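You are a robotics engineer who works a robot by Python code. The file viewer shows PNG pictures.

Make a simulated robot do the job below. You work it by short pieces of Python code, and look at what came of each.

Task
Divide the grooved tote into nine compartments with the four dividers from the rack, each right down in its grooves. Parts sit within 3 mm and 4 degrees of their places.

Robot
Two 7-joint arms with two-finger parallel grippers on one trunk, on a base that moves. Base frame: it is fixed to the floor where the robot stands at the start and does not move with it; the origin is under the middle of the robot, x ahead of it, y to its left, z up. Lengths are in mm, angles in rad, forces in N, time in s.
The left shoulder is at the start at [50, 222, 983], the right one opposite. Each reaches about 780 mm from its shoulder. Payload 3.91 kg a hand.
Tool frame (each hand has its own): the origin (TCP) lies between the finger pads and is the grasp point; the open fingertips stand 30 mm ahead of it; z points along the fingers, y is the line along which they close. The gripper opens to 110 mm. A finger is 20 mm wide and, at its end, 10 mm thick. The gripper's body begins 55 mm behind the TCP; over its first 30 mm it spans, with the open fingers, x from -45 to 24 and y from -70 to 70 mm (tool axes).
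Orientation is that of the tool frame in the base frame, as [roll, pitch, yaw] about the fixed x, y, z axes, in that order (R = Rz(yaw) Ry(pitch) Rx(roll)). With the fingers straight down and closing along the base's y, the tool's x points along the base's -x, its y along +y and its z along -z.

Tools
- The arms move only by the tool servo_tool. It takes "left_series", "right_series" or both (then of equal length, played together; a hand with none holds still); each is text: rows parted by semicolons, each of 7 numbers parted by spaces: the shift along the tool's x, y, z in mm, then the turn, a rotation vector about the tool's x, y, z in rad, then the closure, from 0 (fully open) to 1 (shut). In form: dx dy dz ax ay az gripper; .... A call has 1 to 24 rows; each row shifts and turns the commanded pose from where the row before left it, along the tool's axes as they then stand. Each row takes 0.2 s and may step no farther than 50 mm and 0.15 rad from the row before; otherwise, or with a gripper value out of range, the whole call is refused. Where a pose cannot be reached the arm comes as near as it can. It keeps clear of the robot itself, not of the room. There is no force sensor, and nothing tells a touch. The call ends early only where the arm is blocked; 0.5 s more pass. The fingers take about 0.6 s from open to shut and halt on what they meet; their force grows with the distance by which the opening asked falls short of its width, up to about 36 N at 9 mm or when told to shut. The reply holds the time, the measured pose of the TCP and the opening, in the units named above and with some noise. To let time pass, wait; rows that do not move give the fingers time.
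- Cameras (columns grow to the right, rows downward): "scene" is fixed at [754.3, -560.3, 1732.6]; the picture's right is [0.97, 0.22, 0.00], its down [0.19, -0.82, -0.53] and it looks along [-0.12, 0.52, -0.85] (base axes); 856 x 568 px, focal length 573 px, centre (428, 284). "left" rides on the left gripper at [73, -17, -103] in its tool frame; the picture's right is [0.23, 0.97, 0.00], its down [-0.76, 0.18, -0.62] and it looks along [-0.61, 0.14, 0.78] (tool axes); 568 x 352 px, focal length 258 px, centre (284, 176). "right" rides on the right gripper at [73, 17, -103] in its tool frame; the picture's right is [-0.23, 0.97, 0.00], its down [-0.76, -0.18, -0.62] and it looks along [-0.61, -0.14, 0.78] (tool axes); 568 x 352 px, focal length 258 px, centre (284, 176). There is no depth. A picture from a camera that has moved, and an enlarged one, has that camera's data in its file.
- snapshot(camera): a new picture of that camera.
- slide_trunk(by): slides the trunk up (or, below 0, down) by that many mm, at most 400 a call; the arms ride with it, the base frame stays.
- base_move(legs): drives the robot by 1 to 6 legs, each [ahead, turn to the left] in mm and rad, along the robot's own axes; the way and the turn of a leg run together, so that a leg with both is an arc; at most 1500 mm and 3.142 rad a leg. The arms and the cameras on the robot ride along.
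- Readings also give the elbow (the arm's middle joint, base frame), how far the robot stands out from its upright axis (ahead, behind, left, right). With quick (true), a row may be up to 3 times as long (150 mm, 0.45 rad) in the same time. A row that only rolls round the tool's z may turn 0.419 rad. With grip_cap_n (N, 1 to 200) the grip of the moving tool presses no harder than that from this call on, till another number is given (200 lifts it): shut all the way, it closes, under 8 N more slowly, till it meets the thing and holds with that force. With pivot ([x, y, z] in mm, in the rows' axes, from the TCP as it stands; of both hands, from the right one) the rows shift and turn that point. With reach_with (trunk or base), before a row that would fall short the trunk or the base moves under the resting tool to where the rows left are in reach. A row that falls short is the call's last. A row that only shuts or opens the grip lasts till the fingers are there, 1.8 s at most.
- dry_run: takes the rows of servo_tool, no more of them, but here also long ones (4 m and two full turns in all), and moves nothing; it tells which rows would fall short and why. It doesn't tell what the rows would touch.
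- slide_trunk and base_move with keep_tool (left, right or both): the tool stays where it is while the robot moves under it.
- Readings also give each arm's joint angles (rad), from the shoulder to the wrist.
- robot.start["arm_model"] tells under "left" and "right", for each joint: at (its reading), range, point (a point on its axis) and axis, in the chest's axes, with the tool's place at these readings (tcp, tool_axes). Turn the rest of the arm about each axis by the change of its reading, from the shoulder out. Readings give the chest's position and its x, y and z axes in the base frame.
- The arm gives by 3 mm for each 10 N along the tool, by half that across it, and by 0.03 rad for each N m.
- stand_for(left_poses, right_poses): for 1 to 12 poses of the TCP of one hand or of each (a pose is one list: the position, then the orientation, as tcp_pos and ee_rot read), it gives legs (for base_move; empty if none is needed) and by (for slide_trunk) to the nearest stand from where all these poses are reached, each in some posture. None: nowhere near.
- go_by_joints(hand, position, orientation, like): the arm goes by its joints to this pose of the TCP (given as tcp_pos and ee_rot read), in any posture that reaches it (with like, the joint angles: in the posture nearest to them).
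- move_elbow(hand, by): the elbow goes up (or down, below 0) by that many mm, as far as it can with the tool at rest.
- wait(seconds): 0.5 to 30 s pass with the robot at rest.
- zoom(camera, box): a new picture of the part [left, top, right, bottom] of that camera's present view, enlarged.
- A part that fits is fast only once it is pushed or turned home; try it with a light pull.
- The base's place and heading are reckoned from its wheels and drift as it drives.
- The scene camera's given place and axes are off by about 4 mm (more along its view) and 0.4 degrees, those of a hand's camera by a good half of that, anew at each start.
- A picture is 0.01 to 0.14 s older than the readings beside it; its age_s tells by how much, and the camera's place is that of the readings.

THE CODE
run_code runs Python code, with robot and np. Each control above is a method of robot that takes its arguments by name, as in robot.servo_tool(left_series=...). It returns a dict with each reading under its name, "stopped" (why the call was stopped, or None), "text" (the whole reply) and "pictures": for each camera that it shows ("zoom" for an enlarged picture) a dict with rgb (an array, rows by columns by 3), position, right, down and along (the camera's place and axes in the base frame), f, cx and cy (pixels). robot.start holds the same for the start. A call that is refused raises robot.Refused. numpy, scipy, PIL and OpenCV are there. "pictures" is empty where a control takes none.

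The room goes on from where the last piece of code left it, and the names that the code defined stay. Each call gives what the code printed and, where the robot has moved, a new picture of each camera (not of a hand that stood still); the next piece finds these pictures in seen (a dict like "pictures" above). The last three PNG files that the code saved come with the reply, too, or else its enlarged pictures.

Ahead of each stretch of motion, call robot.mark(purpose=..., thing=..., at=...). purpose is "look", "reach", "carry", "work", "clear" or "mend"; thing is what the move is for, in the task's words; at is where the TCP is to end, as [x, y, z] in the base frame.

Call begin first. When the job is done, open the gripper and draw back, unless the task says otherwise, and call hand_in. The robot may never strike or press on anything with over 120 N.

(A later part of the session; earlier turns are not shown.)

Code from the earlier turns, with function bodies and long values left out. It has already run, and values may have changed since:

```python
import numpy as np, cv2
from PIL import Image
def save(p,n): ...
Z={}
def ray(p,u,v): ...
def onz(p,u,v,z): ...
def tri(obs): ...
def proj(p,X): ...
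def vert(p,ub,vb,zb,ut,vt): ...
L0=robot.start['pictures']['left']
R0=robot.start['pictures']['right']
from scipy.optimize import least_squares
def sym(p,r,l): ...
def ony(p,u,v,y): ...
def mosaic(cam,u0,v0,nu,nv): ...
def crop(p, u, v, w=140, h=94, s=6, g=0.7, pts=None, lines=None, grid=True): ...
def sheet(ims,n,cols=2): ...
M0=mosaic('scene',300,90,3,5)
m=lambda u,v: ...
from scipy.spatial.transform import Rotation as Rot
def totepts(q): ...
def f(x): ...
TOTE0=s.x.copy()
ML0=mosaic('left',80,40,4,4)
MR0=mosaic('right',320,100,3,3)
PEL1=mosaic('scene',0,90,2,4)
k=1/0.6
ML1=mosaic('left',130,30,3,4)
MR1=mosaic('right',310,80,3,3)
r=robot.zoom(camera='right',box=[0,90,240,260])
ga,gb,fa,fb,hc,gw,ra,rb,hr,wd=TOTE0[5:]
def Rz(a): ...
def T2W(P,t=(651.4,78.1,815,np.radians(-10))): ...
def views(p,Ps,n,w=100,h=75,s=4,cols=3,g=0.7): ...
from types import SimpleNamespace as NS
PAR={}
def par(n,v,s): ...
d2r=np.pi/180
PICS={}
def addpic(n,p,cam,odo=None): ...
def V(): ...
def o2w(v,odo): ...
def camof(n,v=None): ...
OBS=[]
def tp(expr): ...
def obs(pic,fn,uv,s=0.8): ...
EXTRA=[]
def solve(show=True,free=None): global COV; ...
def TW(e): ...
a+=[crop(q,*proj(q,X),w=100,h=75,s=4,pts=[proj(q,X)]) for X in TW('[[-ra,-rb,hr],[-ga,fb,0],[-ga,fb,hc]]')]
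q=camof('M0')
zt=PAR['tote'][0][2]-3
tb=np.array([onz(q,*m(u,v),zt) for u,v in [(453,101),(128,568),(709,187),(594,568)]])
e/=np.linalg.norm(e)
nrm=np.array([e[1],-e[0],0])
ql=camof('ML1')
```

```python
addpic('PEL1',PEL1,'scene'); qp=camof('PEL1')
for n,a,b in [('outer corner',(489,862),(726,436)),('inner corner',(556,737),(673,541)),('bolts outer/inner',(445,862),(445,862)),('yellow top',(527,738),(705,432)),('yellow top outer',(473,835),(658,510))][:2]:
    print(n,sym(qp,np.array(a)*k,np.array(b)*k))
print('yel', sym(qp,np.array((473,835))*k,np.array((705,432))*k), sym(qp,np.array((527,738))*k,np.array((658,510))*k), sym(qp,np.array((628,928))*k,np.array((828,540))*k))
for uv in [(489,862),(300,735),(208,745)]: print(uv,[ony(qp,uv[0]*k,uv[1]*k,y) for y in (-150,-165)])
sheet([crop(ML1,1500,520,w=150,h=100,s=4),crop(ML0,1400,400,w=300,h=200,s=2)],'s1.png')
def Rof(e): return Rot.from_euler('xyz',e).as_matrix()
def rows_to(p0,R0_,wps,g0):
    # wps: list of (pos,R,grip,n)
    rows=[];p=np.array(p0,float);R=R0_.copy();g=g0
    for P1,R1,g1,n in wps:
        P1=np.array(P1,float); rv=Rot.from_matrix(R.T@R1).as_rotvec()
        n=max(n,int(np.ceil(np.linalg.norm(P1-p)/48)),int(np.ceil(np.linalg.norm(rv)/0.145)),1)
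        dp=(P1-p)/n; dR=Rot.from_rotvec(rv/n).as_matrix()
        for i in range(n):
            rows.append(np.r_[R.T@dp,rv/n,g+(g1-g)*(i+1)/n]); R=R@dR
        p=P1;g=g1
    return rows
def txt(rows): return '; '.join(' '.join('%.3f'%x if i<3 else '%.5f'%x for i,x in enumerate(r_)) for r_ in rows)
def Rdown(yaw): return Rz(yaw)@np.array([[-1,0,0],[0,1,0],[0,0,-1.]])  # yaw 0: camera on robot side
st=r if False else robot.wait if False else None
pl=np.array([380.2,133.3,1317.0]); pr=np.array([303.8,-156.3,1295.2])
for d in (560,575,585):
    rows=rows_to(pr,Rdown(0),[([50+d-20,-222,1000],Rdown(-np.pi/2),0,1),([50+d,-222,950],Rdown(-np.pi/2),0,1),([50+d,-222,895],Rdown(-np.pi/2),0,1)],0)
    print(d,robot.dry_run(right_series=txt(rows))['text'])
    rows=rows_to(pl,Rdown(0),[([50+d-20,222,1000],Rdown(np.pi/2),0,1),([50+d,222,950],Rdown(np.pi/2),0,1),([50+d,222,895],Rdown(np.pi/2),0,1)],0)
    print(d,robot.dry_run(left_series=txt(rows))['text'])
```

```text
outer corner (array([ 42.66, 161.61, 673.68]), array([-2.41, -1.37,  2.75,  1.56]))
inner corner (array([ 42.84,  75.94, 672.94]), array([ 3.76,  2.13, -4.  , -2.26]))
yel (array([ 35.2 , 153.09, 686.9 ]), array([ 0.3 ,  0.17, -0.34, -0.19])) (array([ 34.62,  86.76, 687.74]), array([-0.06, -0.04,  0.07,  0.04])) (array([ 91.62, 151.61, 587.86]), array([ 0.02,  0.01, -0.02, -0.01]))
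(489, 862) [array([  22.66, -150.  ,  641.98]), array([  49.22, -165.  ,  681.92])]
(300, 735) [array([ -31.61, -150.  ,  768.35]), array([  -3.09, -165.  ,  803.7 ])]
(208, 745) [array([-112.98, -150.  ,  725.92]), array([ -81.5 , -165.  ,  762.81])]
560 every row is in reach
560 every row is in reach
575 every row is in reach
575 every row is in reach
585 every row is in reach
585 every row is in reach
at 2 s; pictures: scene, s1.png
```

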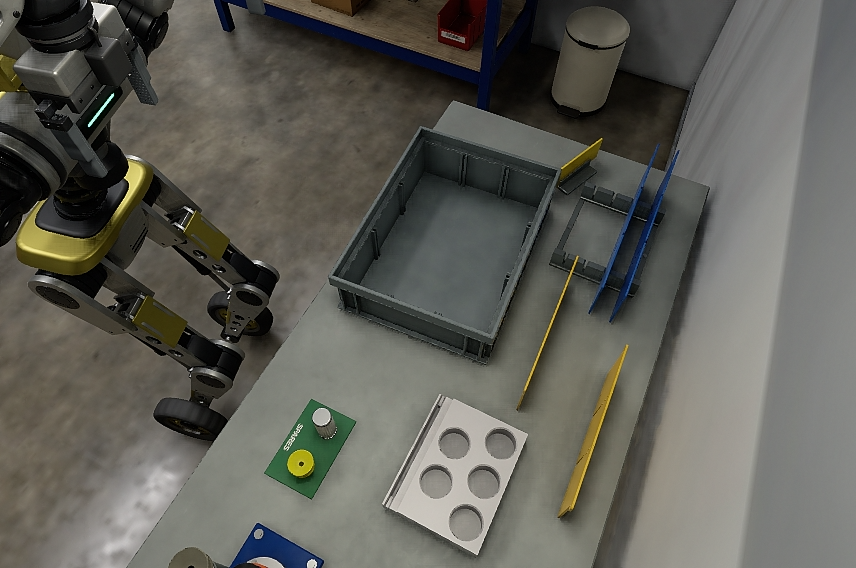

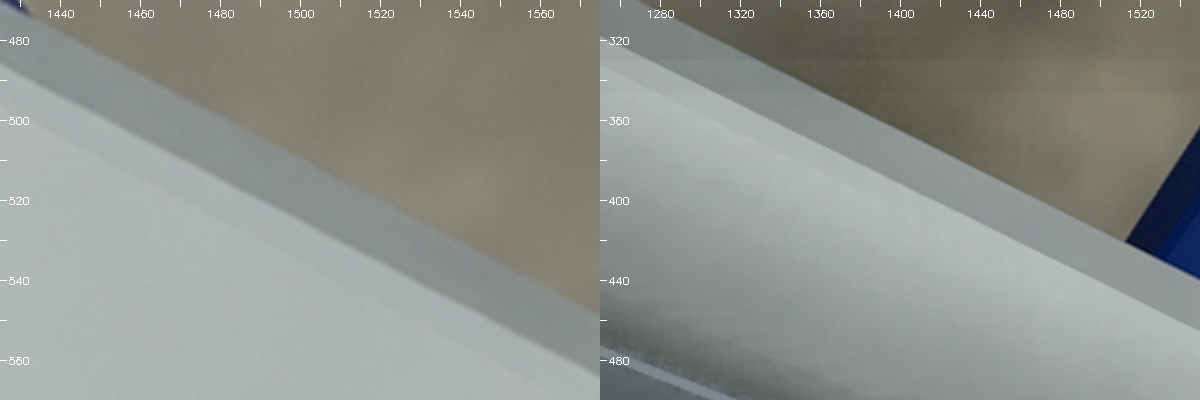

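```python
for uv in [(530,490),(505,540),(465,620),(430,510),(463,270),(445,320),(400,350),(365,125),(350,185)]: print(uv,[ony(qp,uv[0]*k,uv[1]*k,y) for y in (-30,0,30)])
for x in (180,200,220):
    rows=rows_to(pl,Rdown(0),[([400,200,1050],Rdown(np.pi/2),.8,1),([x,0,1040],Rdown(np.pi/2),1,1),([x,0,895],Rdown(np.pi/2),1,1)],0)
    print('L',x,robot.dry_run(left_series=txt(rows))['text'])
for x in (240,260):
  for y in (-50,70):
    rows=rows_to(pr,Rdown(0),[([400,-200,1050],Rdown(0),.8,1),([x,y,1040],Rdown(0),1,1),([x,y,895],Rdown(0),1,1)],0)
    print('R',x,y,robot.dry_run(right_series=txt(rows))['text'])
```

```text
(530, 490) [array([ 88.63, -30.  , 871.55]), array([ 51.19,   0.  , 822.57]), array([ 13.75,  30.  , 773.59])]
(505, 540) [array([ 48.12, -30.  , 814.34]), array([  8.4 ,   0.  , 762.13]), array([-31.32,  30.  , 709.93])]
(465, 620) [array([-25.61, -30.  , 710.21]), array([-69.48,   0.  , 652.15]), array([-113.35,   30.  ,  594.09])]
(430, 510) [array([ 10.41, -30.  , 830.19]), array([-31.44,   0.  , 778.88]), array([-73.28,  30.  , 727.57])]
(463, 270) [array([ 133.68,  -30.  , 1047.33]), array([  98.77,    0.  , 1008.24]), array([ 63.86,  30.  , 969.14])]
(445, 320) [array([ 105.14,  -30.  , 1006.92]), array([ 68.63,  -0.  , 965.55]), array([ 32.12,  30.  , 924.18])]
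(400, 350) [array([ 65.97, -30.  , 975.57]), array([ 27.25,   0.  , 932.44]), array([-11.47,  30.  , 889.31])]
(365, 125) [array([ 129.32,  -30.  , 1132.35]), array([  94.16,    0.  , 1098.04]), array([  59.01,   30.  , 1063.73])]
(350, 185) [array([ 100.98,  -30.  , 1091.99]), array([  64.23,    0.  , 1055.41]), array([  27.48,   30.  , 1018.82])]
L 180 every row is in reach
L 200 every row is in reach
L 220 every row is in reach
R 240 -50 every row is in reach
R 240 70 every row is in reach
R 260 -50 every row is in reach
R 260 70 every row is in reach
at 2 s; pictures: scene
```

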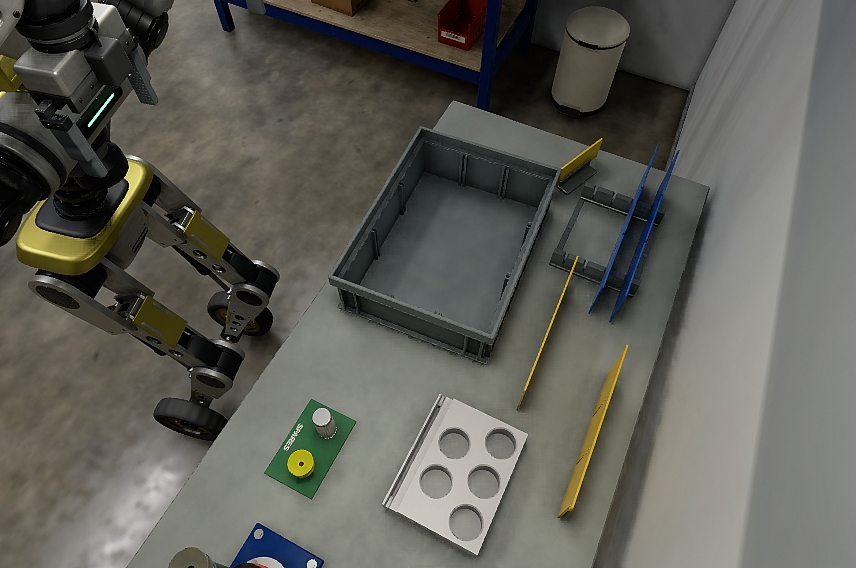

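```python
def drive(legs,x=-1.6,y=0,h=0.001,tr=None):
    for L,a in legs:
        for i in range(50):
            x+=L/50*np.cos(h+a/100); y+=L/50*np.sin(h+a/100); h+=a/50
            if tr is not None: tr.append((x,y,h))
    return np.array([x,y,h])
s=least_squares(lambda z:drive([[130,z[0]],[z[1],-z[0]-0.175]])[:2]-[389,117],[0.7,300]); legs=[[130,float(s.x[0])],[float(s.x[1]),float(-s.x[0]-0.175)]]
tr=[];print(legs,drive(legs,tr=tr))
print('least gap',min(428-(np.array([x,y,0])+Rz(h)@[20,yy,0])@nrm for x,y,h in tr for yy in(-165,165)))
robot.mark(purpose='reach',thing='dividers in the rack',at=[787,183,1317])
r=robot.base_move(legs=legs); print(r['text'])
```

```text
[[130, 0.7004696633446306], [289.88822307143477, -0.8754696633446306]] [389.   117.    -0.17]
least gap 46.729391285935776
time_s: 10.7
left_tcp_pos: [715.0, 248.9, 1318.2]
left_ee_rot: [3.142, -0.001, 3.134]
left_opening: 109.8
left_joint angles: [2.601, 0.379, -1.897, 1.182, -0.71, 2.012, -2.3]
left_elbow: [537.1, 428.9, 1371.4]
right_tcp_pos: [635.7, -40.6, 1294.8]
right_ee_rot: [3.14, -0.002, 3.135]
right_opening: 110.2
right_joint angles: [2.597, 0.623, -1.681, 1.583, -0.682, 2.014, -2.016]
right_elbow: [514.3, -264.4, 1347.9]
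trunk travel left (down, up): [-374.0, 108.0]
robot x, y, heading: [333.7, 116.3, -0.01]
stands out: [429.0, 293.0, 387.0, 445.0]
chest position: [333.3, 117.4, 1132.0]
chest axes: [[1.0, -0.0068, 0.0], [0.0068, 1.0, 0.0], [0.0, 0.0, 1.0]]
stopped in leg 2: the robot was blocked (the scanner: something stands in the base's way); the commanded pose is now the measured one
at 11 s; pictures: scene, right, left
```

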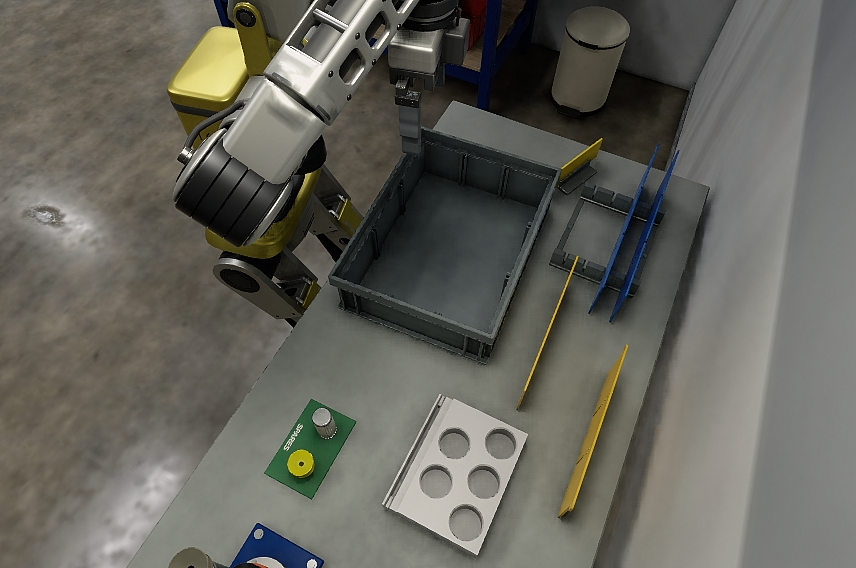

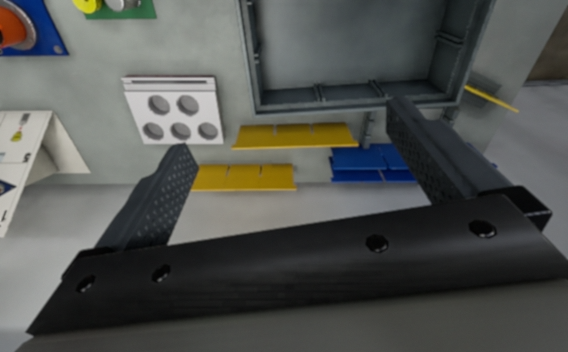

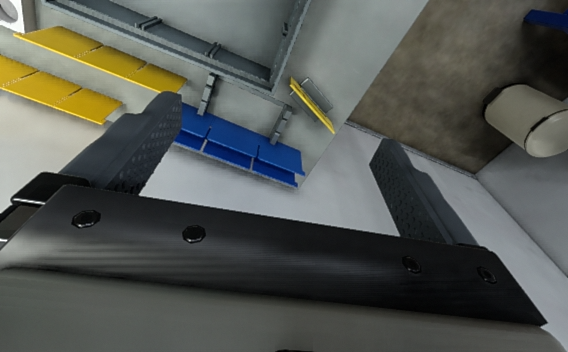

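```python
cur=(333.7,116.3,-0.01)
def pose(p,yaw): return [float(x) for x in p]+[float(x) for x in Rot.from_matrix(Rdown(yaw)).as_euler('xyz')]
def ask(**kw):
    r=robot.stand_for(**kw)
    if r.get('legs') is None: print(r['text']); return
    e_=drive(r['legs'],*cur); print(r['legs'],r['by'],'->',e_,'s',e_[:2]@nrm[:2],'rel',e_[2]+0.23)
B1=[978,190,903];B2=[1017,181,903];Y1=[859,-73,900];Y2=[950,-229,900];TC=[656,82,903]
yl=np.pi/2-0.23; yr=-np.pi/2-0.23
ask(left_poses=[pose(B2,yl),pose(TC,yl)],right_poses=[pose(Y2,yr)])
ask(left_poses=[pose(B2,yl),pose(B1,yl),pose(TC,yl)])
ask(right_poses=[pose(Y2,yr),pose(Y1,yr),pose(TC,-0.17)])
ask(right_poses=[pose([1060,-250,900],yr)])
ask(right_poses=[pose([1140,-270,900],yr)])
ask(left_poses=[pose([1100,160,900],yl)],right_poses=[pose([1010,-240,900],yr)])
r=robot.zoom(camera='scene',box=[170,140,430,360]); p=r['pictures']['zoom']; Image.fromarray((255*(p['rgb']/255.)**0.6).astype(np.uint8)).save('s1.png')
sheet([crop(R0,284,70,w=568,h=140,s=2.2,g=0.5,grid=False),crop(L0,350,110,w=200,h=140,s=2.2,g=0.5,grid=False)],'s2.png',1)
```

```text
legs: None
by: None
[[0.0, -0.785], [-106.1, 0.0], [0.0, -0.262]] 0.0 -> [259.4  192.04  -1.06] s 208.68657113012782 rel -0.8270000000000006
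[[0.0, 0.983], [-270.4, 0.0], [0.0, 0.065]] 0.0 -> [ 181.51 -107.21    1.04] s 201.1995644859033 rel 1.268000000000002
legs: None
by: None
legs: None
by: None
legs: None
by: None
at 11 s; pictures: scene, s1.png, s2.png
```

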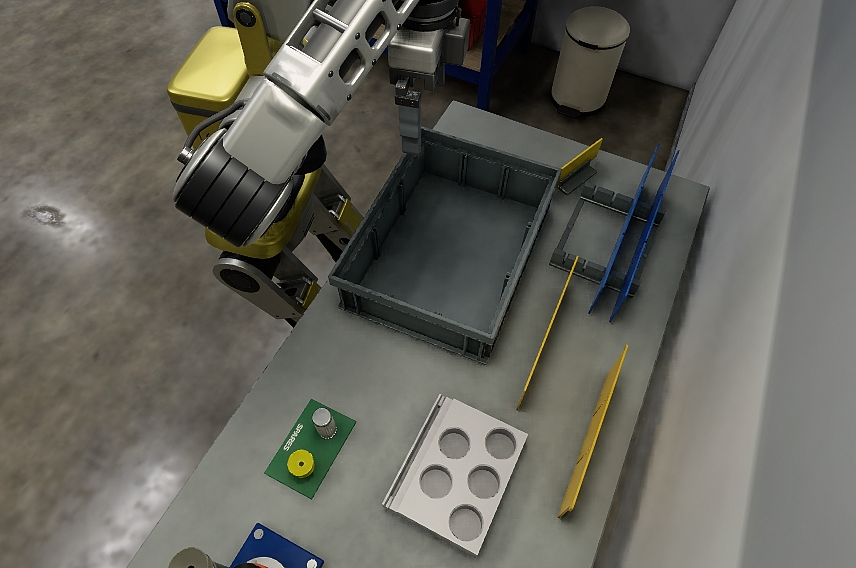

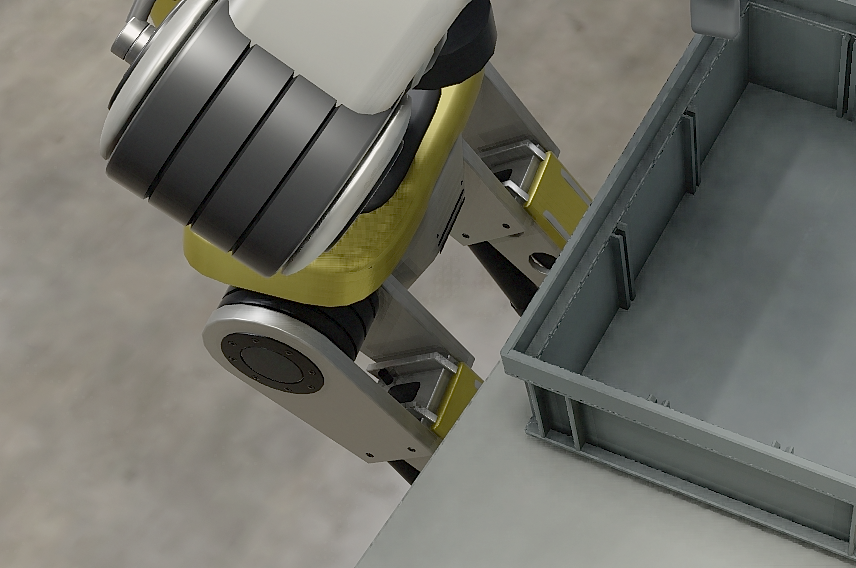

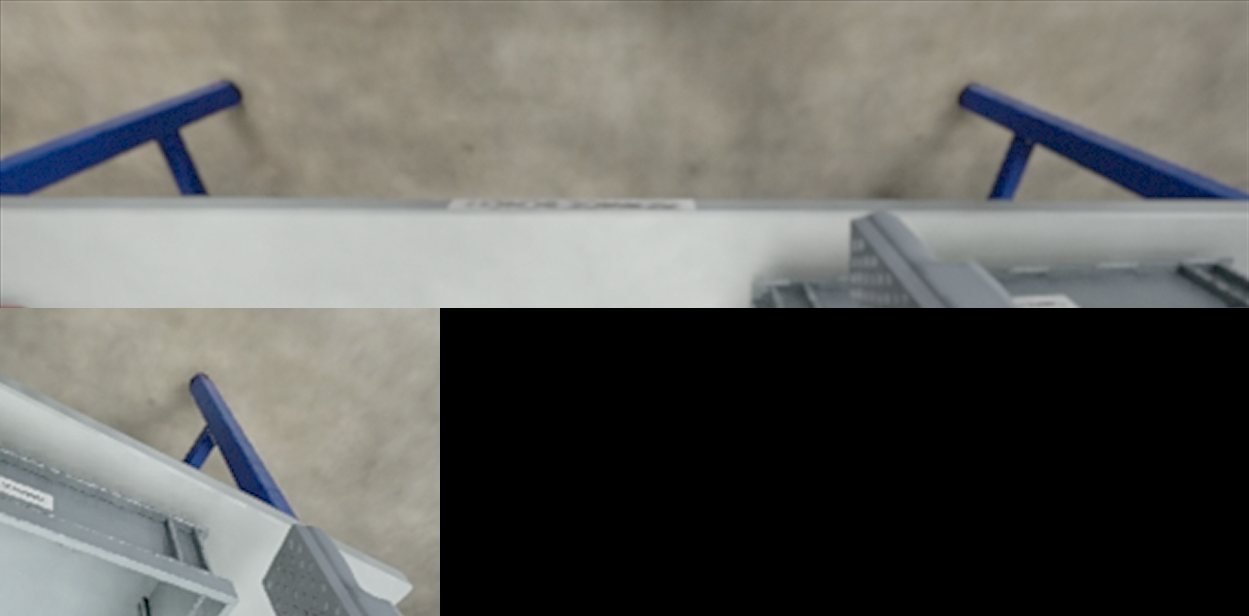

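```python
import time
def probe(i,j,kh):
    h=cur[2]+kh*np.pi/12; c=np.array([cur[0],cur[1],0])+Rz(cur[2])@[75*i,75*j,0]
    Ls=[];Rs=[]
    for a in (-0.3,0.5,1.3):
        Ls.append(pose(c+Rz(h)@[50+545*np.cos(a),222+545*np.sin(a),960],h+a)); Rs.append(pose(c+Rz(h)@[50+545*np.cos(a),-222-545*np.sin(a),960],h-a))
    r=robot.stand_for(left_poses=Ls,right_poses=Rs)
    out=None if r.get('legs') is None else (drive(r['legs'],*cur),r['by'])
    print((i,j,kh),'s %.0f rel %.2f'%(c@nrm,h+0.23),c[:2],round(h,2),'->',out)
t0=time.time()
for a in [(-1,0,-1),(0,0,0),(0,1,-1),(0,0,-1),(0,-1,-1),(0,-2,-1),(1,1,-1),(0,0,-2),(0,0,-3),(0,1,-3),(0,1,-4),(0,0,1),(0,1,1),(0,1,2)]: probe(*a)
print(time.time()-t0)
```

```text
(-1, 0, -1) s 225 rel -0.04 [258.7  117.05] -0.27 -> (array([333.7 , 116.3 ,  -0.27]), 0.0)
(0, 0, 0) s 298 rel 0.22 [333.7 116.3] -0.01 -> (array([333.7 , 116.3 ,  -0.01]), 0.0)
(0, 1, -1) s 282 rel -0.04 [334.45 191.3 ] -0.27 -> (array([334.47, 191.3 ,  -0.27]), 0.0)
(0, 0, -1) s 298 rel -0.04 [333.7 116.3] -0.27 -> (array([333.7 , 116.3 ,  -0.27]), 0.0)
(0, -1, -1) s 315 rel -0.04 [332.95  41.3 ] -0.27 -> None
(0, -2, -1) s 331 rel -0.04 [332.2  -33.69] -0.27 -> None
(1, 1, -1) s 355 rel -0.04 [409.45 190.55] -0.27 -> None
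(0, 0, -2) s 298 rel -0.30 [333.7 116.3] -0.53 -> None
(0, 0, -3) s 298 rel -0.57 [333.7 116.3] -0.8 -> None
(0, 1, -3) s 282 rel -0.57 [334.45 191.3 ] -0.8 -> None
(0, 1, -4) s 282 rel -0.83 [334.45 191.3 ] -1.06 -> None
(0, 0, 1) s 298 rel 0.48 [333.7 116.3] 0.25 -> None
(0, 1, 1) s 282 rel 0.48 [334.45 191.3 ] 0.25 -> None
(0, 1, 2) s 282 rel 0.74 [334.45 191.3 ] 0.51 -> None
4.014955520629883
at 11 s; pictures: scene
```

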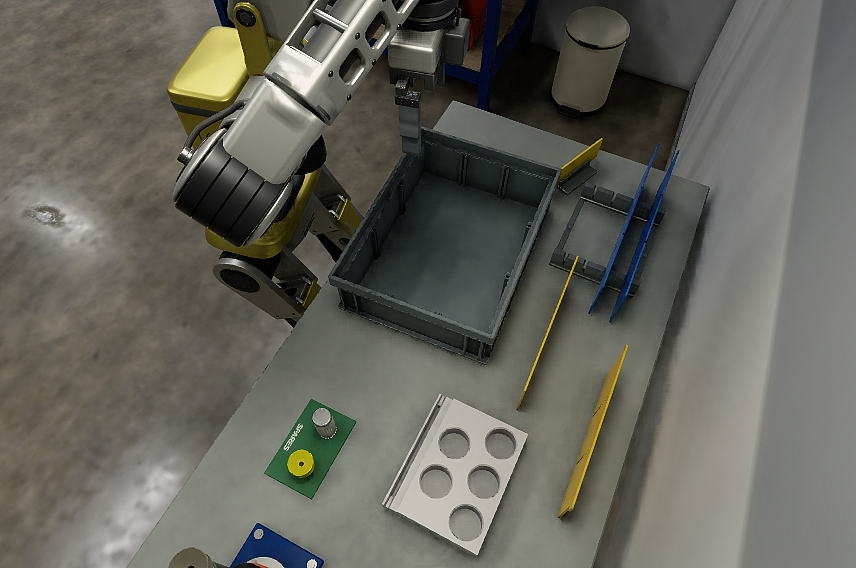

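```python
def okstand(i,j,kh,z=960):
    h=cur[2]+kh*np.pi/12; c=np.array([cur[0],cur[1],0])+Rz(cur[2])@[75*i,75*j,0]
    Ls=[];Rs=[]
    for a in (-0.3,0.5,1.3,1.9):
        Ls.append(pose(c+Rz(h)@[50+560*np.cos(a),222+560*np.sin(a),z],h+a)); Rs.append(pose(c+Rz(h)@[50+560*np.cos(a),-222-560*np.sin(a),z],h-a))
    r=robot.stand_for(left_poses=Ls,right_poses=Rs)
    if r.get('legs') is None: return False,c@nrm,None
    e_=drive(r['legs'],*cur); return (np.linalg.norm(e_[:2]-c[:2])<5 and abs(e_[2]-h)<0.02),c@nrm,r['by']
cands=[(0,0),(0,1),(0,2),(-1,-2),(-1,-1),(-1,0),(-1,1),(-1,2),(-2,-2),(-2,-1),(-2,0)]
for kh in (-7,-6,-5,-4,-3,-2,-1,0,1,2,3,4,5):
    rel=cur[2]+kh*np.pi/12+0.23; out=[]
    for i,j in cands:
        ok,s_,by=okstand(i,j,kh); out.append((round(s_),ok,by))
        if ok: break
    print('rel %.2f'%rel,'shoulder s %.0f'%(s_+50*np.cos(rel)+222*abs(np.sin(rel))),out[-2:])
```

```text
rel -1.61 shoulder s 372 [(168, False, None), (152, False, None)]
rel -1.35 shoulder s 380 [(168, False, None), (152, False, None)]
rel -1.09 shoulder s 372 [(168, False, None), (152, False, None)]
rel -0.83 shoulder s 349 [(168, False, None), (152, False, None)]
rel -0.57 shoulder s 313 [(168, False, None), (152, False, None)]
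rel -0.30 shoulder s 266 [(168, False, None), (152, False, None)]
rel -0.04 shoulder s 211 [(168, False, None), (152, False, None)]
rel 0.22 shoulder s 249 [(168, False, None), (152, False, None)]
rel 0.48 shoulder s 299 [(168, False, None), (152, False, None)]
rel 0.74 shoulder s 339 [(168, False, None), (152, False, None)]
rel 1.01 shoulder s 366 [(168, False, None), (152, False, None)]
rel 1.27 shoulder s 379 [(168, False, None), (152, False, None)]
rel 1.53 shoulder s 376 [(168, False, None), (152, False, None)]
at 11 s; pictures: scene
```

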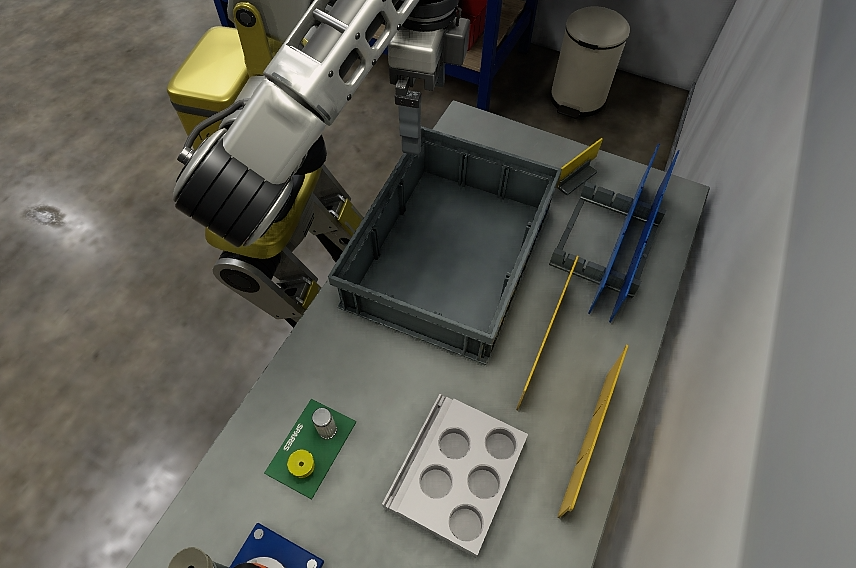

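```python
def okstand(i,j,kh,z=960):
    h=cur[2]+kh*np.pi/12; c=np.array([cur[0],cur[1],0])+Rz(cur[2])@[75*i,75*j,0]
    Ls=[];Rs=[]
    for a in (-0.3,0.5,1.3):
        Ls.append(pose(c+Rz(h)@[50+545*np.cos(a),222+545*np.sin(a),z],h+a)); Rs.append(pose(c+Rz(h)@[50+545*np.cos(a),-222-545*np.sin(a),z],h-a))
    r=robot.stand_for(left_poses=Ls,right_poses=Rs)
    if r.get('legs') is None: return False,c@nrm,None
    e_=drive(r['legs'],*cur); return True,e_[:2]@nrm[:2],(round(e_[2]+0.23,2),r['by'])
for kh in (-7,-6,-5,-4,-3,-2,-1,0,1,2,3,4,5):
    rel=cur[2]+kh*np.pi/12+0.23; out=[]
    for i,j in cands:
        ok,s_,by=okstand(i,j,kh); out.append((round(s_),ok,by))
        if ok: break
    print('rel %.2f'%rel,'shoulder s %.0f'%(s_+50*np.cos(rel)+222*abs(np.sin(rel))),out[-2:])
```

```text
rel -1.61 shoulder s 445 [(282, False, None), (225, True, (np.float64(-1.35), 0.0))]
rel -1.35 shoulder s 453 [(242, False, None), (225, True, (np.float64(-1.35), 0.0))]
rel -1.09 shoulder s 445 [(225, False, None), (225, True, (np.float64(-0.83), 0.0))]
rel -0.83 shoulder s 422 [(242, False, None), (225, True, (np.float64(-0.83), 0.0))]
rel -0.57 shoulder s 436 [(192, False, None), (275, True, (np.float64(-0.3), 0.0))]
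rel -0.30 shoulder s 380 [(282, False, None), (266, True, (np.float64(-0.3), 0.0))]
rel -0.04 shoulder s 358 [(298, True, (np.float64(-0.04), 0.0))]
rel 0.22 shoulder s 396 [(298, True, (np.float64(0.22), 0.0))]
rel 0.48 shoulder s 389 [(258, False, None), (241, True, (np.float64(0.48), 0.0))]
rel 0.74 shoulder s 412 [(242, False, None), (225, True, (np.float64(0.74), 0.0))]
rel 1.01 shoulder s 439 [(185, False, None), (225, True, (np.float64(0.74), 0.0))]
rel 1.27 shoulder s 452 [(242, False, None), (225, True, (np.float64(1.27), 0.0))]
rel 1.53 shoulder s 449 [(258, False, None), (225, True, (np.float64(1.27), 0.0))]
at 11 s; pictures: scene
```

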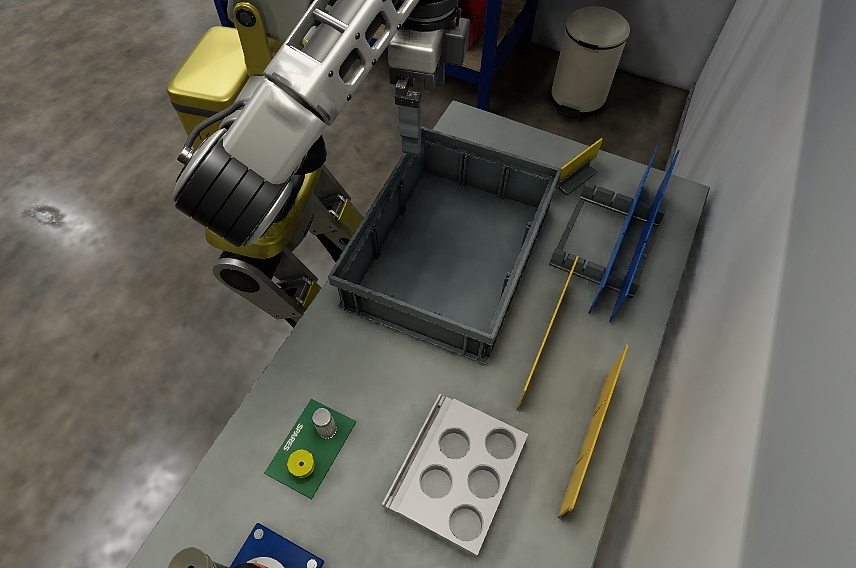

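```python
ML2=mosaic('left',0,0,4,4); MR2=mosaic('right',180,0,4,4)
par('odo1',[0,0,0],[10,10,0.03])
addpic('ML2',ML2,'left','odo1'); addpic('MR2',MR2,'right','odo1')
sheet([crop(ML2,1050,600,w=2100,h=1200,s=0.65,g=0.75)],'s1.png',1)
sheet([crop(MR2,950,600,w=1900,h=1200,s=0.7,g=0.75)],'s2.png',1)
```

```text
at 11 s; pictures: s1.png, s2.png
```

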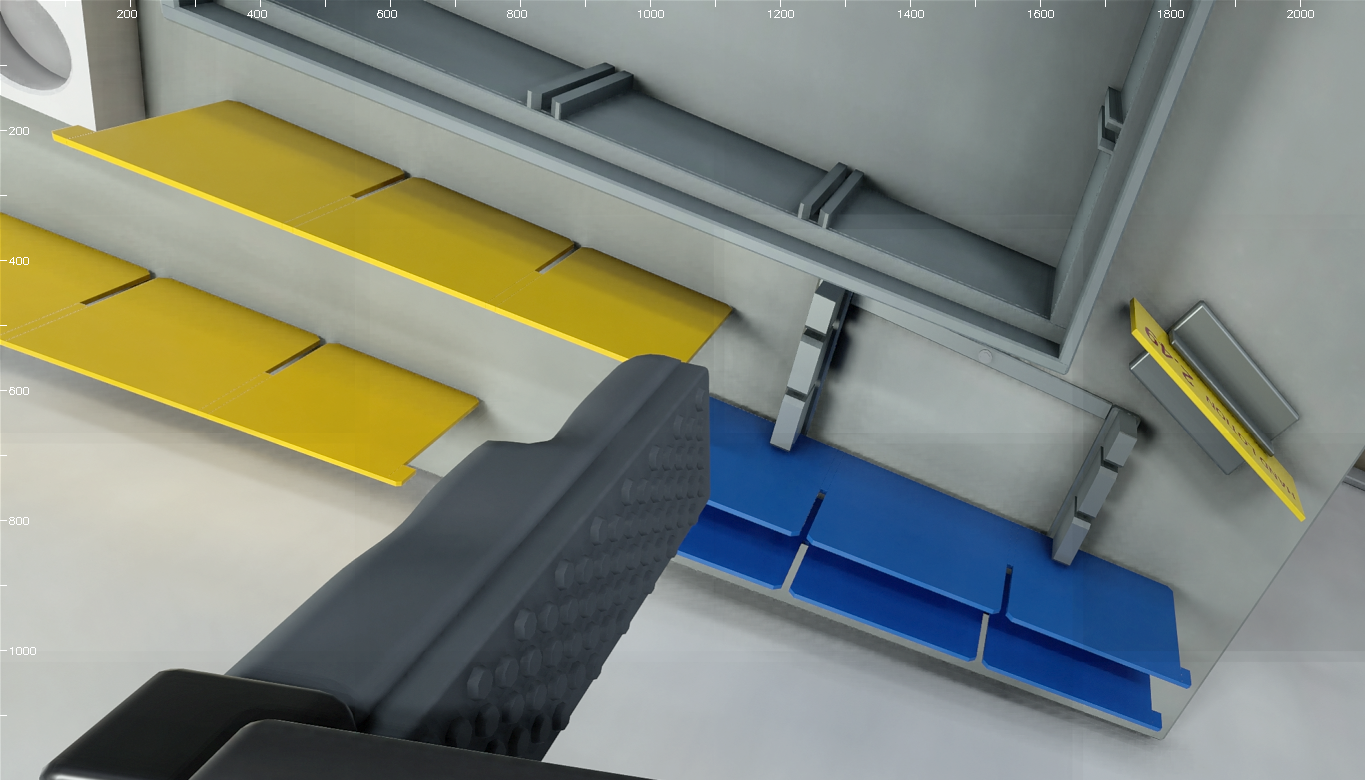

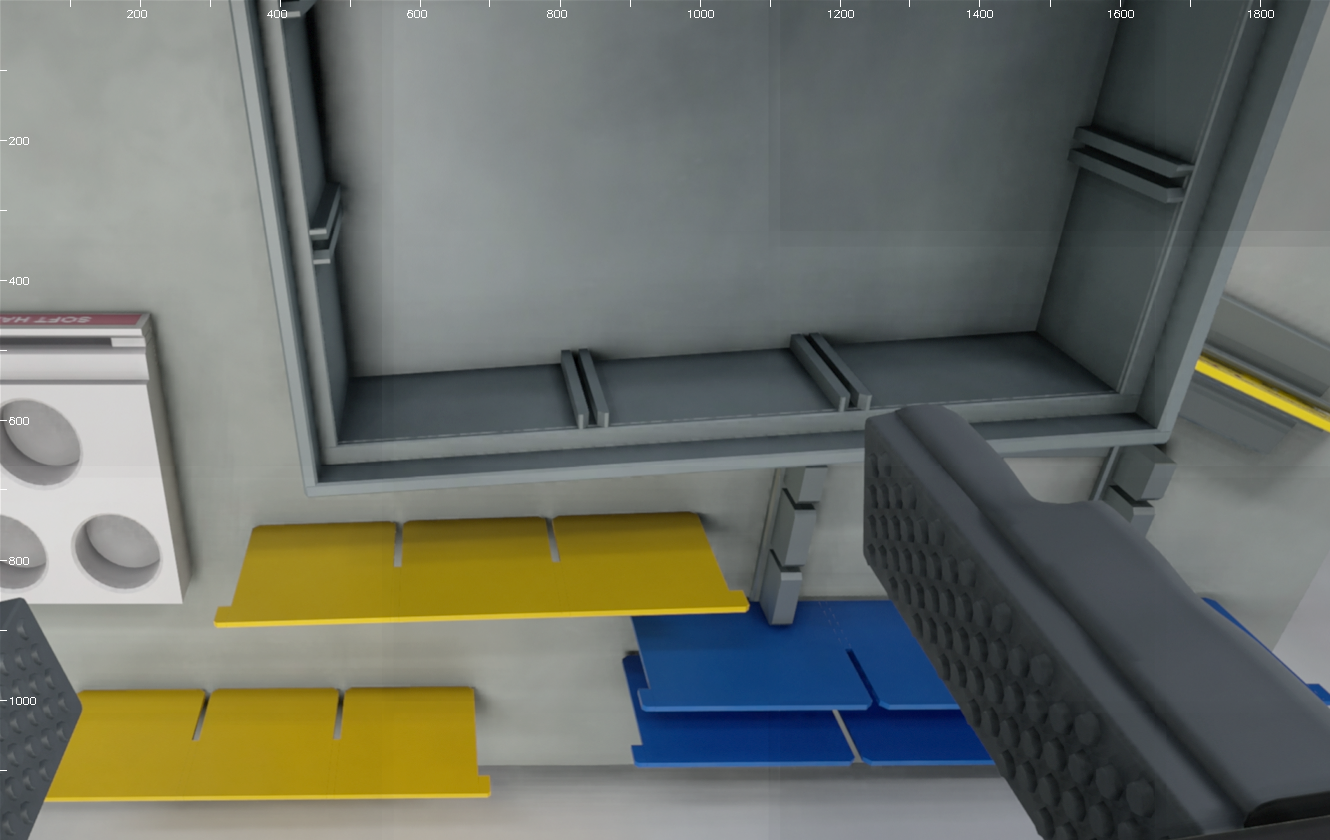

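```python
from scipy.ndimage import map_coordinates
# divider dims: L,H,E,He,th,sw,hs
par('dB',[182.5,105,191,91,3,2.2,52],[3,3,3,3,.3,.6,5]); par('dY',[132.5,105,141,91,3,2.2,52],[3,3,3,3,.3,.6,5])
# pose: x,y,z(bottom centre), yaw(u dir), lean(about u), pitch(about w)
for n,c,yw in [('Y1',[859.15,-73.26,804.6],78.27),('Y2',[950.06,-229.42,804.6],76.84),('B1',[977.86,190.14,808.6],76.65),('B2',[1016.89,180.7,808.6],76.7)]:
    par(n,c+[yw*d2r,0,0],[20,20,8,.05,.002 if n[0]=='Y' else .03,.0005])
def dpose(v,n):
    x=v[n]; return Rz(x[3])@Rot.from_euler('xy',[x[4],x[5]]).as_matrix(),x[:3]
POSEF={}
def D2W(v,n,P):
    R,t=POSEF[n](v) if n in POSEF else dpose(v,n); return np.asarray(P,float)@R.T+t
def segs(v,kind):
    L,H,E,He,th,sw,hs=v['d'+kind]; g=v['dims'][1 if kind=='B' else 0]; S_=[]
    for a,b in [(-L+6,-g-10),(-g+10,g-10),(g+10,L-6)]:
        S_.append(((a,H),(b,H),(0,1))); S_.append(((a,0),(b,0),(0,-1)))
    for sg in (-1,1):
        S_.append(((sg*L,10),(sg*L,He-8),(sg,0))); S_.append(((sg*E,He+3),(sg*E,H-5),(sg,0))); S_.append(((sg*(L+3),He),(sg*(E-2),He),(0,-1)))
    return np.array(S_,float),th
def chroma(c,kind):
    c=c+1.; sm=c.sum(-1)
    return (c[...,0]+c[...,1]-2*c[...,2])/sm if kind=='Y' else 1.6*(c[...,2]-c[...,0])/sm
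def measure(pic,n,R_=10,step=14,only=None,draw=False):
    v=V(); q=camof(pic,v); kind=n[0]; S_,th=segs(v,kind); img=q['rgb'].astype(np.float32); out=[]
    for si,(a,b,o) in enumerate(S_):
        if only is not None and si not in only: continue
        f3=lambda uh,w:D2W(v,n,[uh[0],w,uh[1]])
        mid=(a+b)/2
        if (f3(mid,0)-q['position'])@q['along']<30: continue
        A,B_=proj(q,f3(a,0)),proj(q,f3(b,0)); ln=np.linalg.norm(B_-A)
        if ln<4 or ln>6000: continue
        t_=(B_-A)/ln; nn=np.array([-t_[1],t_[0]]); dd=proj(q,f3(mid+o*8,0))-proj(q,f3(mid,0))
        if abs(dd@nn)<2.0: sides=[(w,nn*np.sign((proj(q,f3(mid,w))-proj(q,f3(mid,0)))@nn)) for w in(-th/2,th/2)]
        else:
            nn=nn*np.sign(dd@nn); sides=[(max((-th/2,th/2),key=lambda w:proj(q,f3(mid,w))@nn),nn)]
        for w,nn in sides:
          N=int(np.clip(ln/step,1,6))
          for j in range(N):
            fr=(j+.5)/N; c=proj(q,f3(a+(b-a)*fr,w)); hl=min(ln/N/2,7)
            ss=np.arange(-R_-6,R_+6.01,.5); ll=np.linspace(-hl,hl,9)
            P=c+ss[:,None,None]*nn+ll[None,:,None]*t_-0.5
            if P.min()<1 or P[...,0].max()>img.shape[1]-2 or P[...,1].max()>img.shape[0]-2: continue
            pr=np.stack([map_coordinates(img[...,k_],[P[...,1],P[...,0]],order=1) for k_ in range(3)],-1).mean(1)
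            ch=chroma(pr,kind); best=None
            for i in range(12,len(ss)-12):
                inn=ch[i-9:i-4].mean(); ou=ch[i+5:i+10].mean()
                if inn>0.3 and ou<0.22 and ou<inn*0.5:
                    sc=ch[i-4:i].mean()-ch[i+1:i+5].mean()
                    if best is None or sc>best[0]: best=(sc,i)
            if best is None or best[0]<0.12: continue
            i=best[1]; ci=pr[i-8:i-4].mean(0); co=pr[i+5:i+9].mean(0); dv=ci-co; al=(pr[i-5:i+6]-co)@dv/(dv@dv)
            s0=ss[i]-2.75+0.5*np.clip(al,0,1).sum()
            out.append((si,np.sign(w),fr,c+s0*nn,nn,s0))
    return out
def addsil(pic,n,out,sig=0.8):
    OBS[:]=[o for o in OBS if getattr(o[1],'tag',None)!=(pic,n)]
    if not out: return
    si=np.array([o[0] for o in out]); w=np.array([o[1] for o in out]); U=np.array([o[3] for o in out]); NN=np.array([o[4] for o in out]); kind=n[0]
    def fn(v,q):
        S_,th=segs(v,kind); a=S_[si,0];b=S_[si,1]
        A=proj(q,D2W(v,n,np.c_[a[:,0],w*th/2,a[:,1]]));B_=proj(q,D2W(v,n,np.c_[b[:,0],w*th/2,b[:,1]]))
        t_=B_-A; t_/=np.linalg.norm(t_,axis=1)[:,None]; nn=np.c_[-t_[:,1],t_[:,0]]; nn*=np.sign((nn*NN).sum(1))[:,None]
        return ((U-A)*nn).sum(1)
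    fn.tag=(pic,n); OBS.append((pic,fn,None,sig))
def outline(v,n):
    kind=n[0]; L,H,E,He,th,sw,hs=v['d'+kind]; P=[(-L,0),(L,0),(L,He),(E,He),(E,H),(-E,H),(-E,He),(-L,He),(-L,0)]
    return [D2W(v,n,[[a[0],w,a[1]],[b[0],w,b[1]]]) for w in(-th/2,th/2) for a,b in zip(P,P[1:])]
GP='[[fa,-gb,0],[fa,gb,0],[fa,-gb,hc],[fa,gb,hc],[ga,fb,0],[ga,fb,hc],[ra,rb,hr],[ra,-rb,hr],[ga,-fb,hc]]'
views(camof('ML2'),TW(GP)[:8],'s1.png'); views(camof('MR2'),TW(GP),'s2.png')
```

```text
at 11 s; pictures: s1.png, s2.png
```

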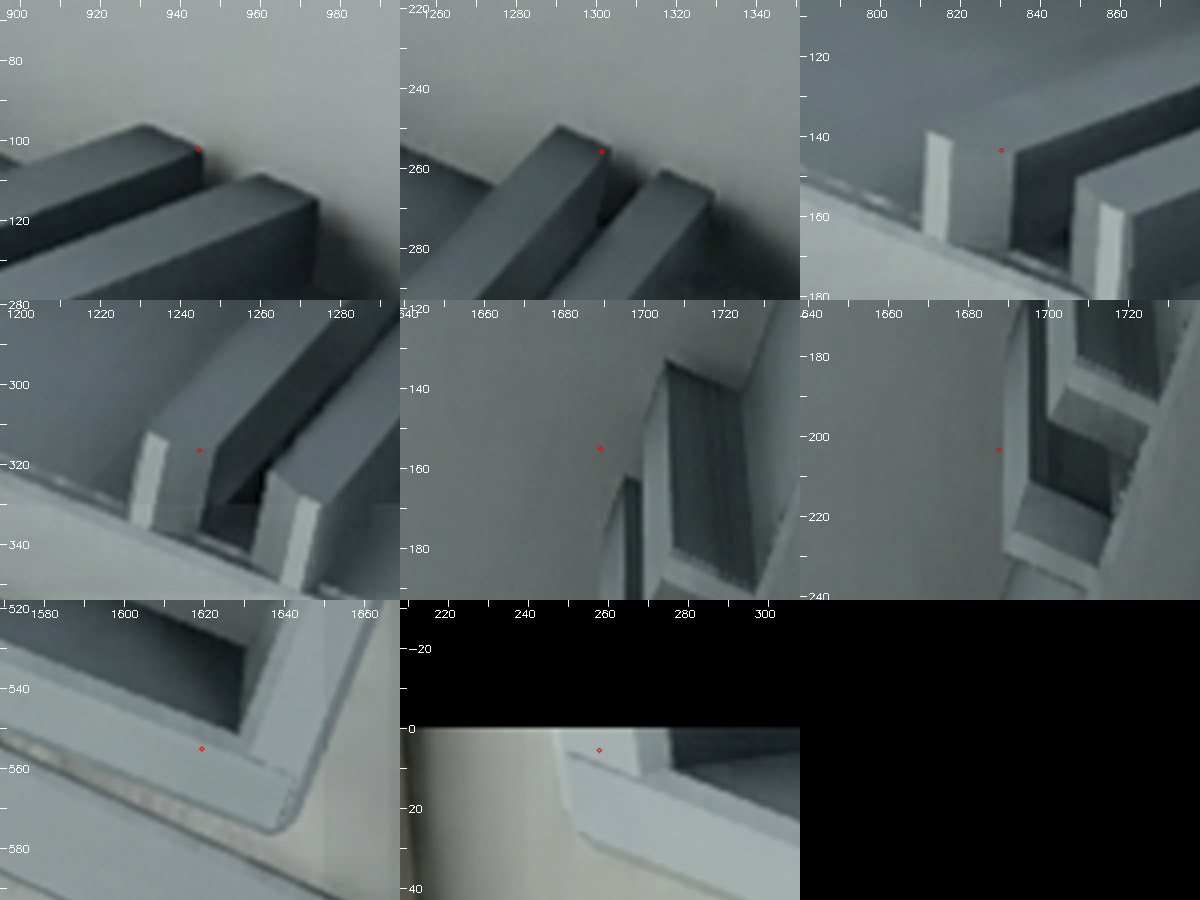

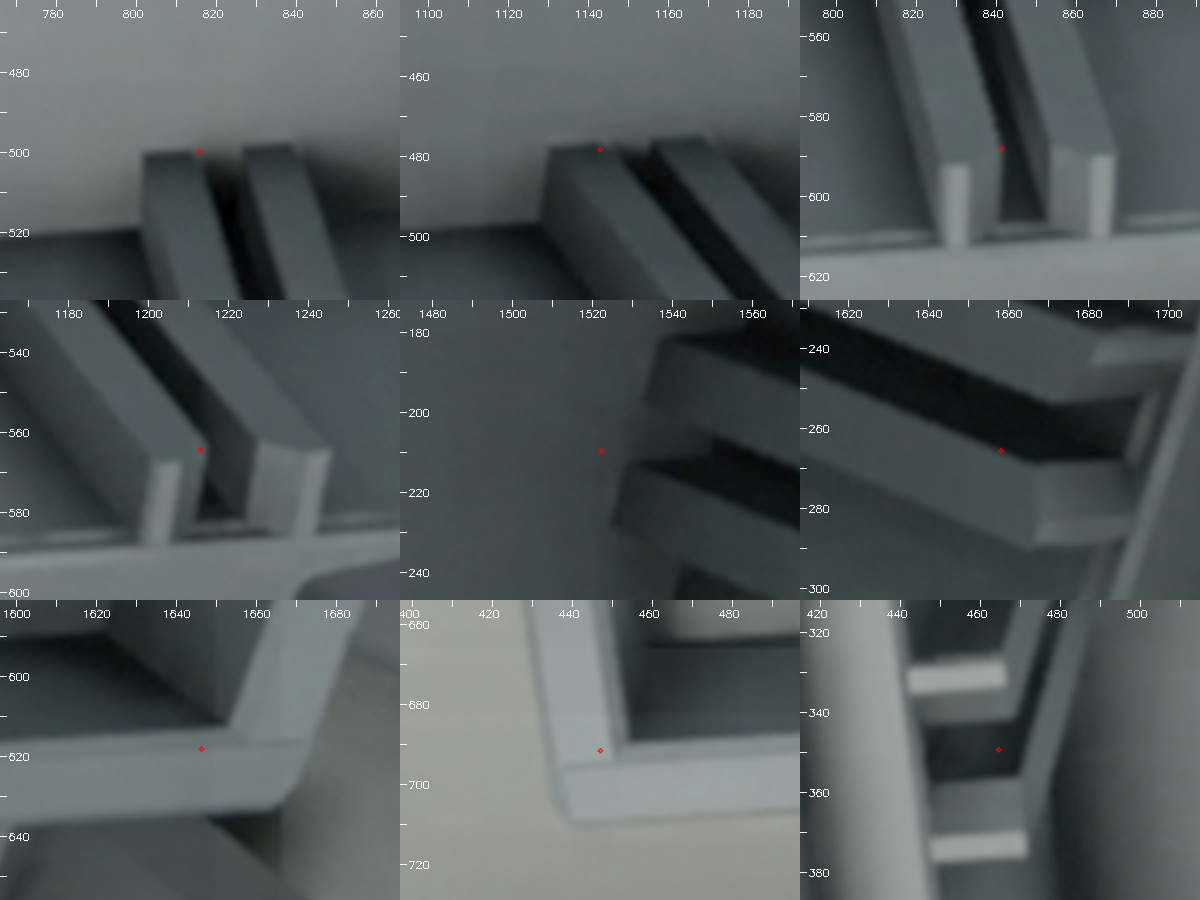

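```python
obs('ML2',tp('[[fa,-gb-gw,0],[fa,-gb+gw,0],[fa,gb-gw,0],[fa,gb+gw,0],[fa,-gb-gw,hc],[fa,-gb+gw,hc],[fa,gb-gw,hc],[fa,gb+gw,hc],[ga-gw,fb,0],[ga+gw,fb,0],[ga-gw,fb,hc],[ga+gw,fb,hc],[ra,rb,hr],[ra,-rb,hr]]'),
 [(945.5,102.5),(960,108.5),(1303.5,255),(1316.5,260),(833.5,144),(849.5,150),(1248.5,316),(1262.5,321),(1700,148),(1695,162),(1700,195.5),(1695.5,211),(1631,556.5),(268,12)])
obs('MR2',tp('[[fa,-gb-gw,0],[fa,-gb+gw,0],[fa,gb-gw,0],[fa,gb+gw,0],[fa,-gb-gw,hc],[fa,-gb+gw,hc],[fa,gb-gw,hc],[fa,gb+gw,hc],[ga-gw,fb,0],[ga+gw,fb,0],[ga-gw,fb,hc],[ga+gw,fb,hc],[ra,rb,hr],[ra,-rb,hr],[ga-gw,-fb,hc],[ga+gw,-fb,hc]]'),
 [(814.5,499.5),(826.5,498.5),(1143.5,476.5),(1155.5,476),(841,588.5),(854,587.5),(1214,563),(1227.5,562),(1532.5,197),(1528.5,212.5),(1671.5,254),(1666,269),(1657.5,617),(450,694),(468,341.5),(470.5,356)],1.0)
obs('M0',lambda v:np.r_[D2W(v,'Y1',[[-v['dY'][0],0,v['dY'][1]],[v['dY'][0],0,v['dY'][1]]]),D2W(v,'Y2',[[-v['dY'][0],0,v['dY'][1]],[v['dY'][0],0,v['dY'][1]]]),D2W(v,'B1',[[-v['dB'][0],0,v['dB'][1]]]),D2W(v,'B2',[[-v['dB'][0],0,v['dB'][1]]])],
 [(1357,1781.5),(1662,1008),(1641.5,2483.5),(1961,1546),(1823,1164),(1962,1217)],0.8)
EXTRA.append(lambda v:[(v['Y1'][2]-v['Y2'][2])/0.1,(v['B1'][2]-v['B2'][2])/0.1,(v['dB'][1]-v['dY'][1])/0.1,(v['dB'][3]-v['dY'][3])/0.1,(v['dB'][4]-v['dY'][4])/0.05,(v['dB'][2]-v['dB'][0]-v['dY'][2]+v['dY'][0])/0.1])
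t0=time.time(); solve(False); print(time.time()-t0)
for it,R_ in enumerate((12,6)):
    for pic in ('M0','ML2','MR2'):
        for n in ('Y1','Y2','B1','B2'):
            o=measure(pic,n,R_); addsil(pic,n,o)
            if it: print(pic,n,len(o),end='; ')
    solve(it==1)
print(time.time()-t0)
def over(pic,names,u,v_,w,h,s,tote=False):
    q=camof(pic); return crop(q,u,v_,w=w,h=h,s=s,lines=[proj(q,l) for n in names for l in outline(V(),n)])
sheet([over('ML2',['Y1','Y2','B1','B2'],950,650,1900,1100,0.7)],'s1.png',1)
```

```text
1.1703252792358398
M0 Y1 79; M0 Y2 44; M0 B1 38; M0 B2 42; ML2 Y1 49; ML2 Y2 37; ML2 B1 23; ML2 B2 18; MR2 Y1 52; MR2 Y2 44; MR2 B1 11; MR2 B2 18; {'M0': (1.22, 7.6), 'ML1': (0.81, 2.8), 'MR1': (1.37, 3.2), 'ML0': (0.41, 0.9), 'MR0': (0.59, 1.3), 'ML2': (0.29, 1.3), 'MR2': (0.36, 1.2)}
scene [ -0.05  -3.06 -11.18  -0.23   0.27  -0.29] +- [2.23 1.87 2.58 0.03 0.08 0.12]
left [-0.8   0.1   2.2   0.12  0.15  0.1 ] +- [1.58 1.52 1.89 0.05 0.1  0.11]
right [ 0.39 -1.14 -0.37  0.14  0.02 -0.01] +- [1.56 1.5  1.9  0.06 0.1  0.11]
tote [656.23  82.92 808.81  -9.89] +- [1.86 1.72 2.08 0.14]
dims [ 44.65  61.17 126.89 176.91  87.61   2.23 143.61 193.62 113.14   6.87] +- [0.13 0.16 0.34 0.47 0.27 0.03 0.38 0.52 0.36 0.14]
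odo1 [ 0.72 -1.45 -0.22] +- [1.05 1.01 0.07]
dB [182.35 109.95 189.21  93.57   3.22   2.2   52.  ] +- [0.48 0.35 0.51 0.35 0.06 0.6  5.  ]
dY [132.63 109.91 139.51  93.56   3.18   2.2   52.  ] +- [0.35 0.34 0.39 0.35 0.05 0.6  5.  ]
Y1 [859.76 -73.98 802.41  78.19  -0.11  -0.01] +- [2.09 1.95 2.09 0.14 0.04 0.03]
Y2 [ 950.12 -230.29  802.44   76.81   -0.13    0.01] +- [2.26 2.15 2.09 0.14 0.05 0.03]
B1 [977.79 185.38 809.91  76.65  -0.46  -0.02] +- [2.38 2.21 2.09 0.14 0.07 0.03]
B2 [1016.25  176.2   810.04   76.67   -0.18    0.  ] +- [2.44 2.26 2.09 0.14 0.06 0.03]
10.872244119644165
at 11 s; pictures: s1.png
```

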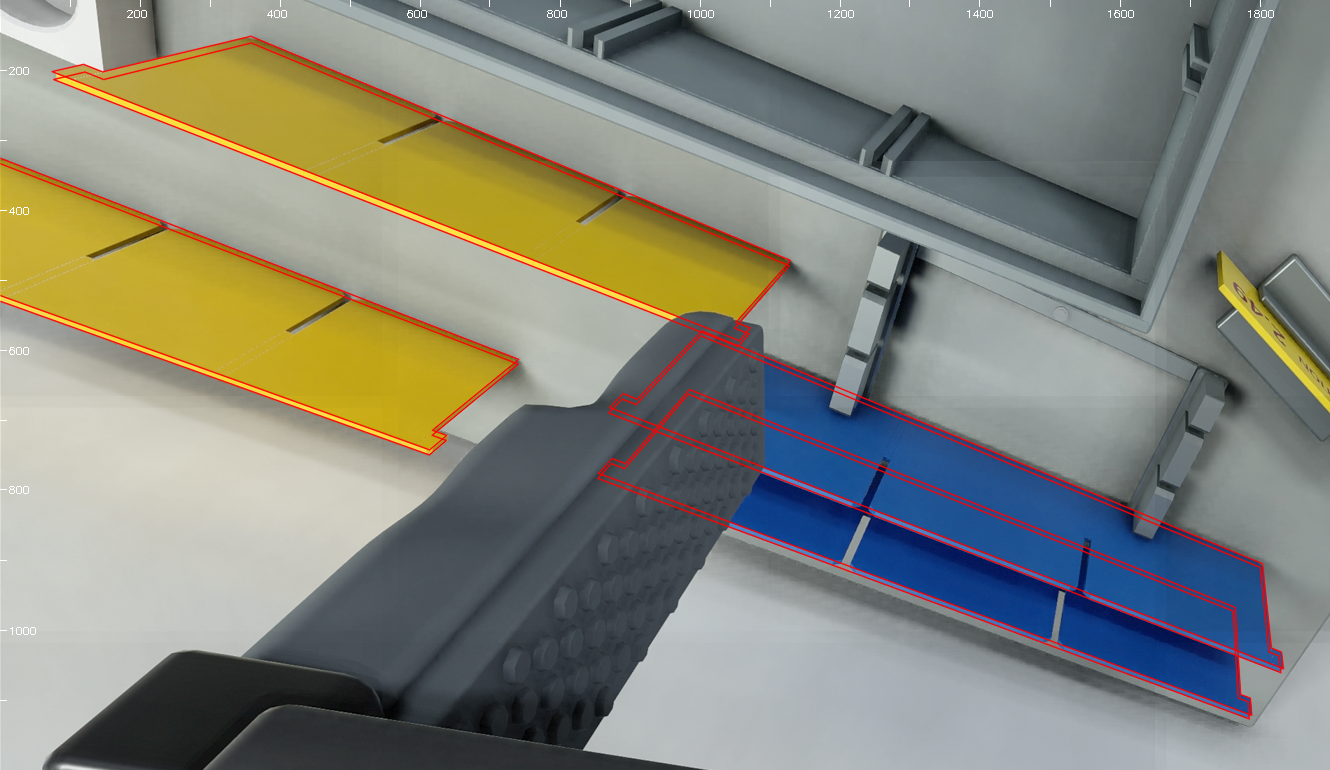

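```python
robot.mark(purpose='reach',thing='first blue divider in the rack',at=[736,80,1318])
r=robot.base_move(legs=[[0,-0.42]]); print(r['text'])
```

```text
time_s: 12.4
left_tcp_pos: [735.9, 81.8, 1319.0]
left_ee_rot: [-3.14, 0.0, 2.713]
left_opening: 109.8
left_joint angles: [2.599, 0.379, -1.895, 1.18, -0.712, 2.012, -2.3]
left_elbow: [646.4, 321.7, 1372.0]
right_tcp_pos: [544.8, -150.6, 1295.1]
right_ee_rot: [3.139, -0.002, 2.714]
right_opening: 110.2
right_joint angles: [2.595, 0.625, -1.681, 1.587, -0.682, 2.012, -2.014]
right_elbow: [339.9, -303.7, 1348.2]
trunk travel left (down, up): [-374.0, 108.0]
robot x, y, heading: [331.8, 119.3, -0.433]
stands out: [429.0, 293.0, 387.0, 445.0]
chest position: [333.4, 117.5, 1132.0]
chest axes: [[0.91, -0.4145, 0.0], [0.4145, 0.91, -0.0002], [0.0001, 0.0002, 1.0]]
at 12 s; pictures: scene, right, left
```

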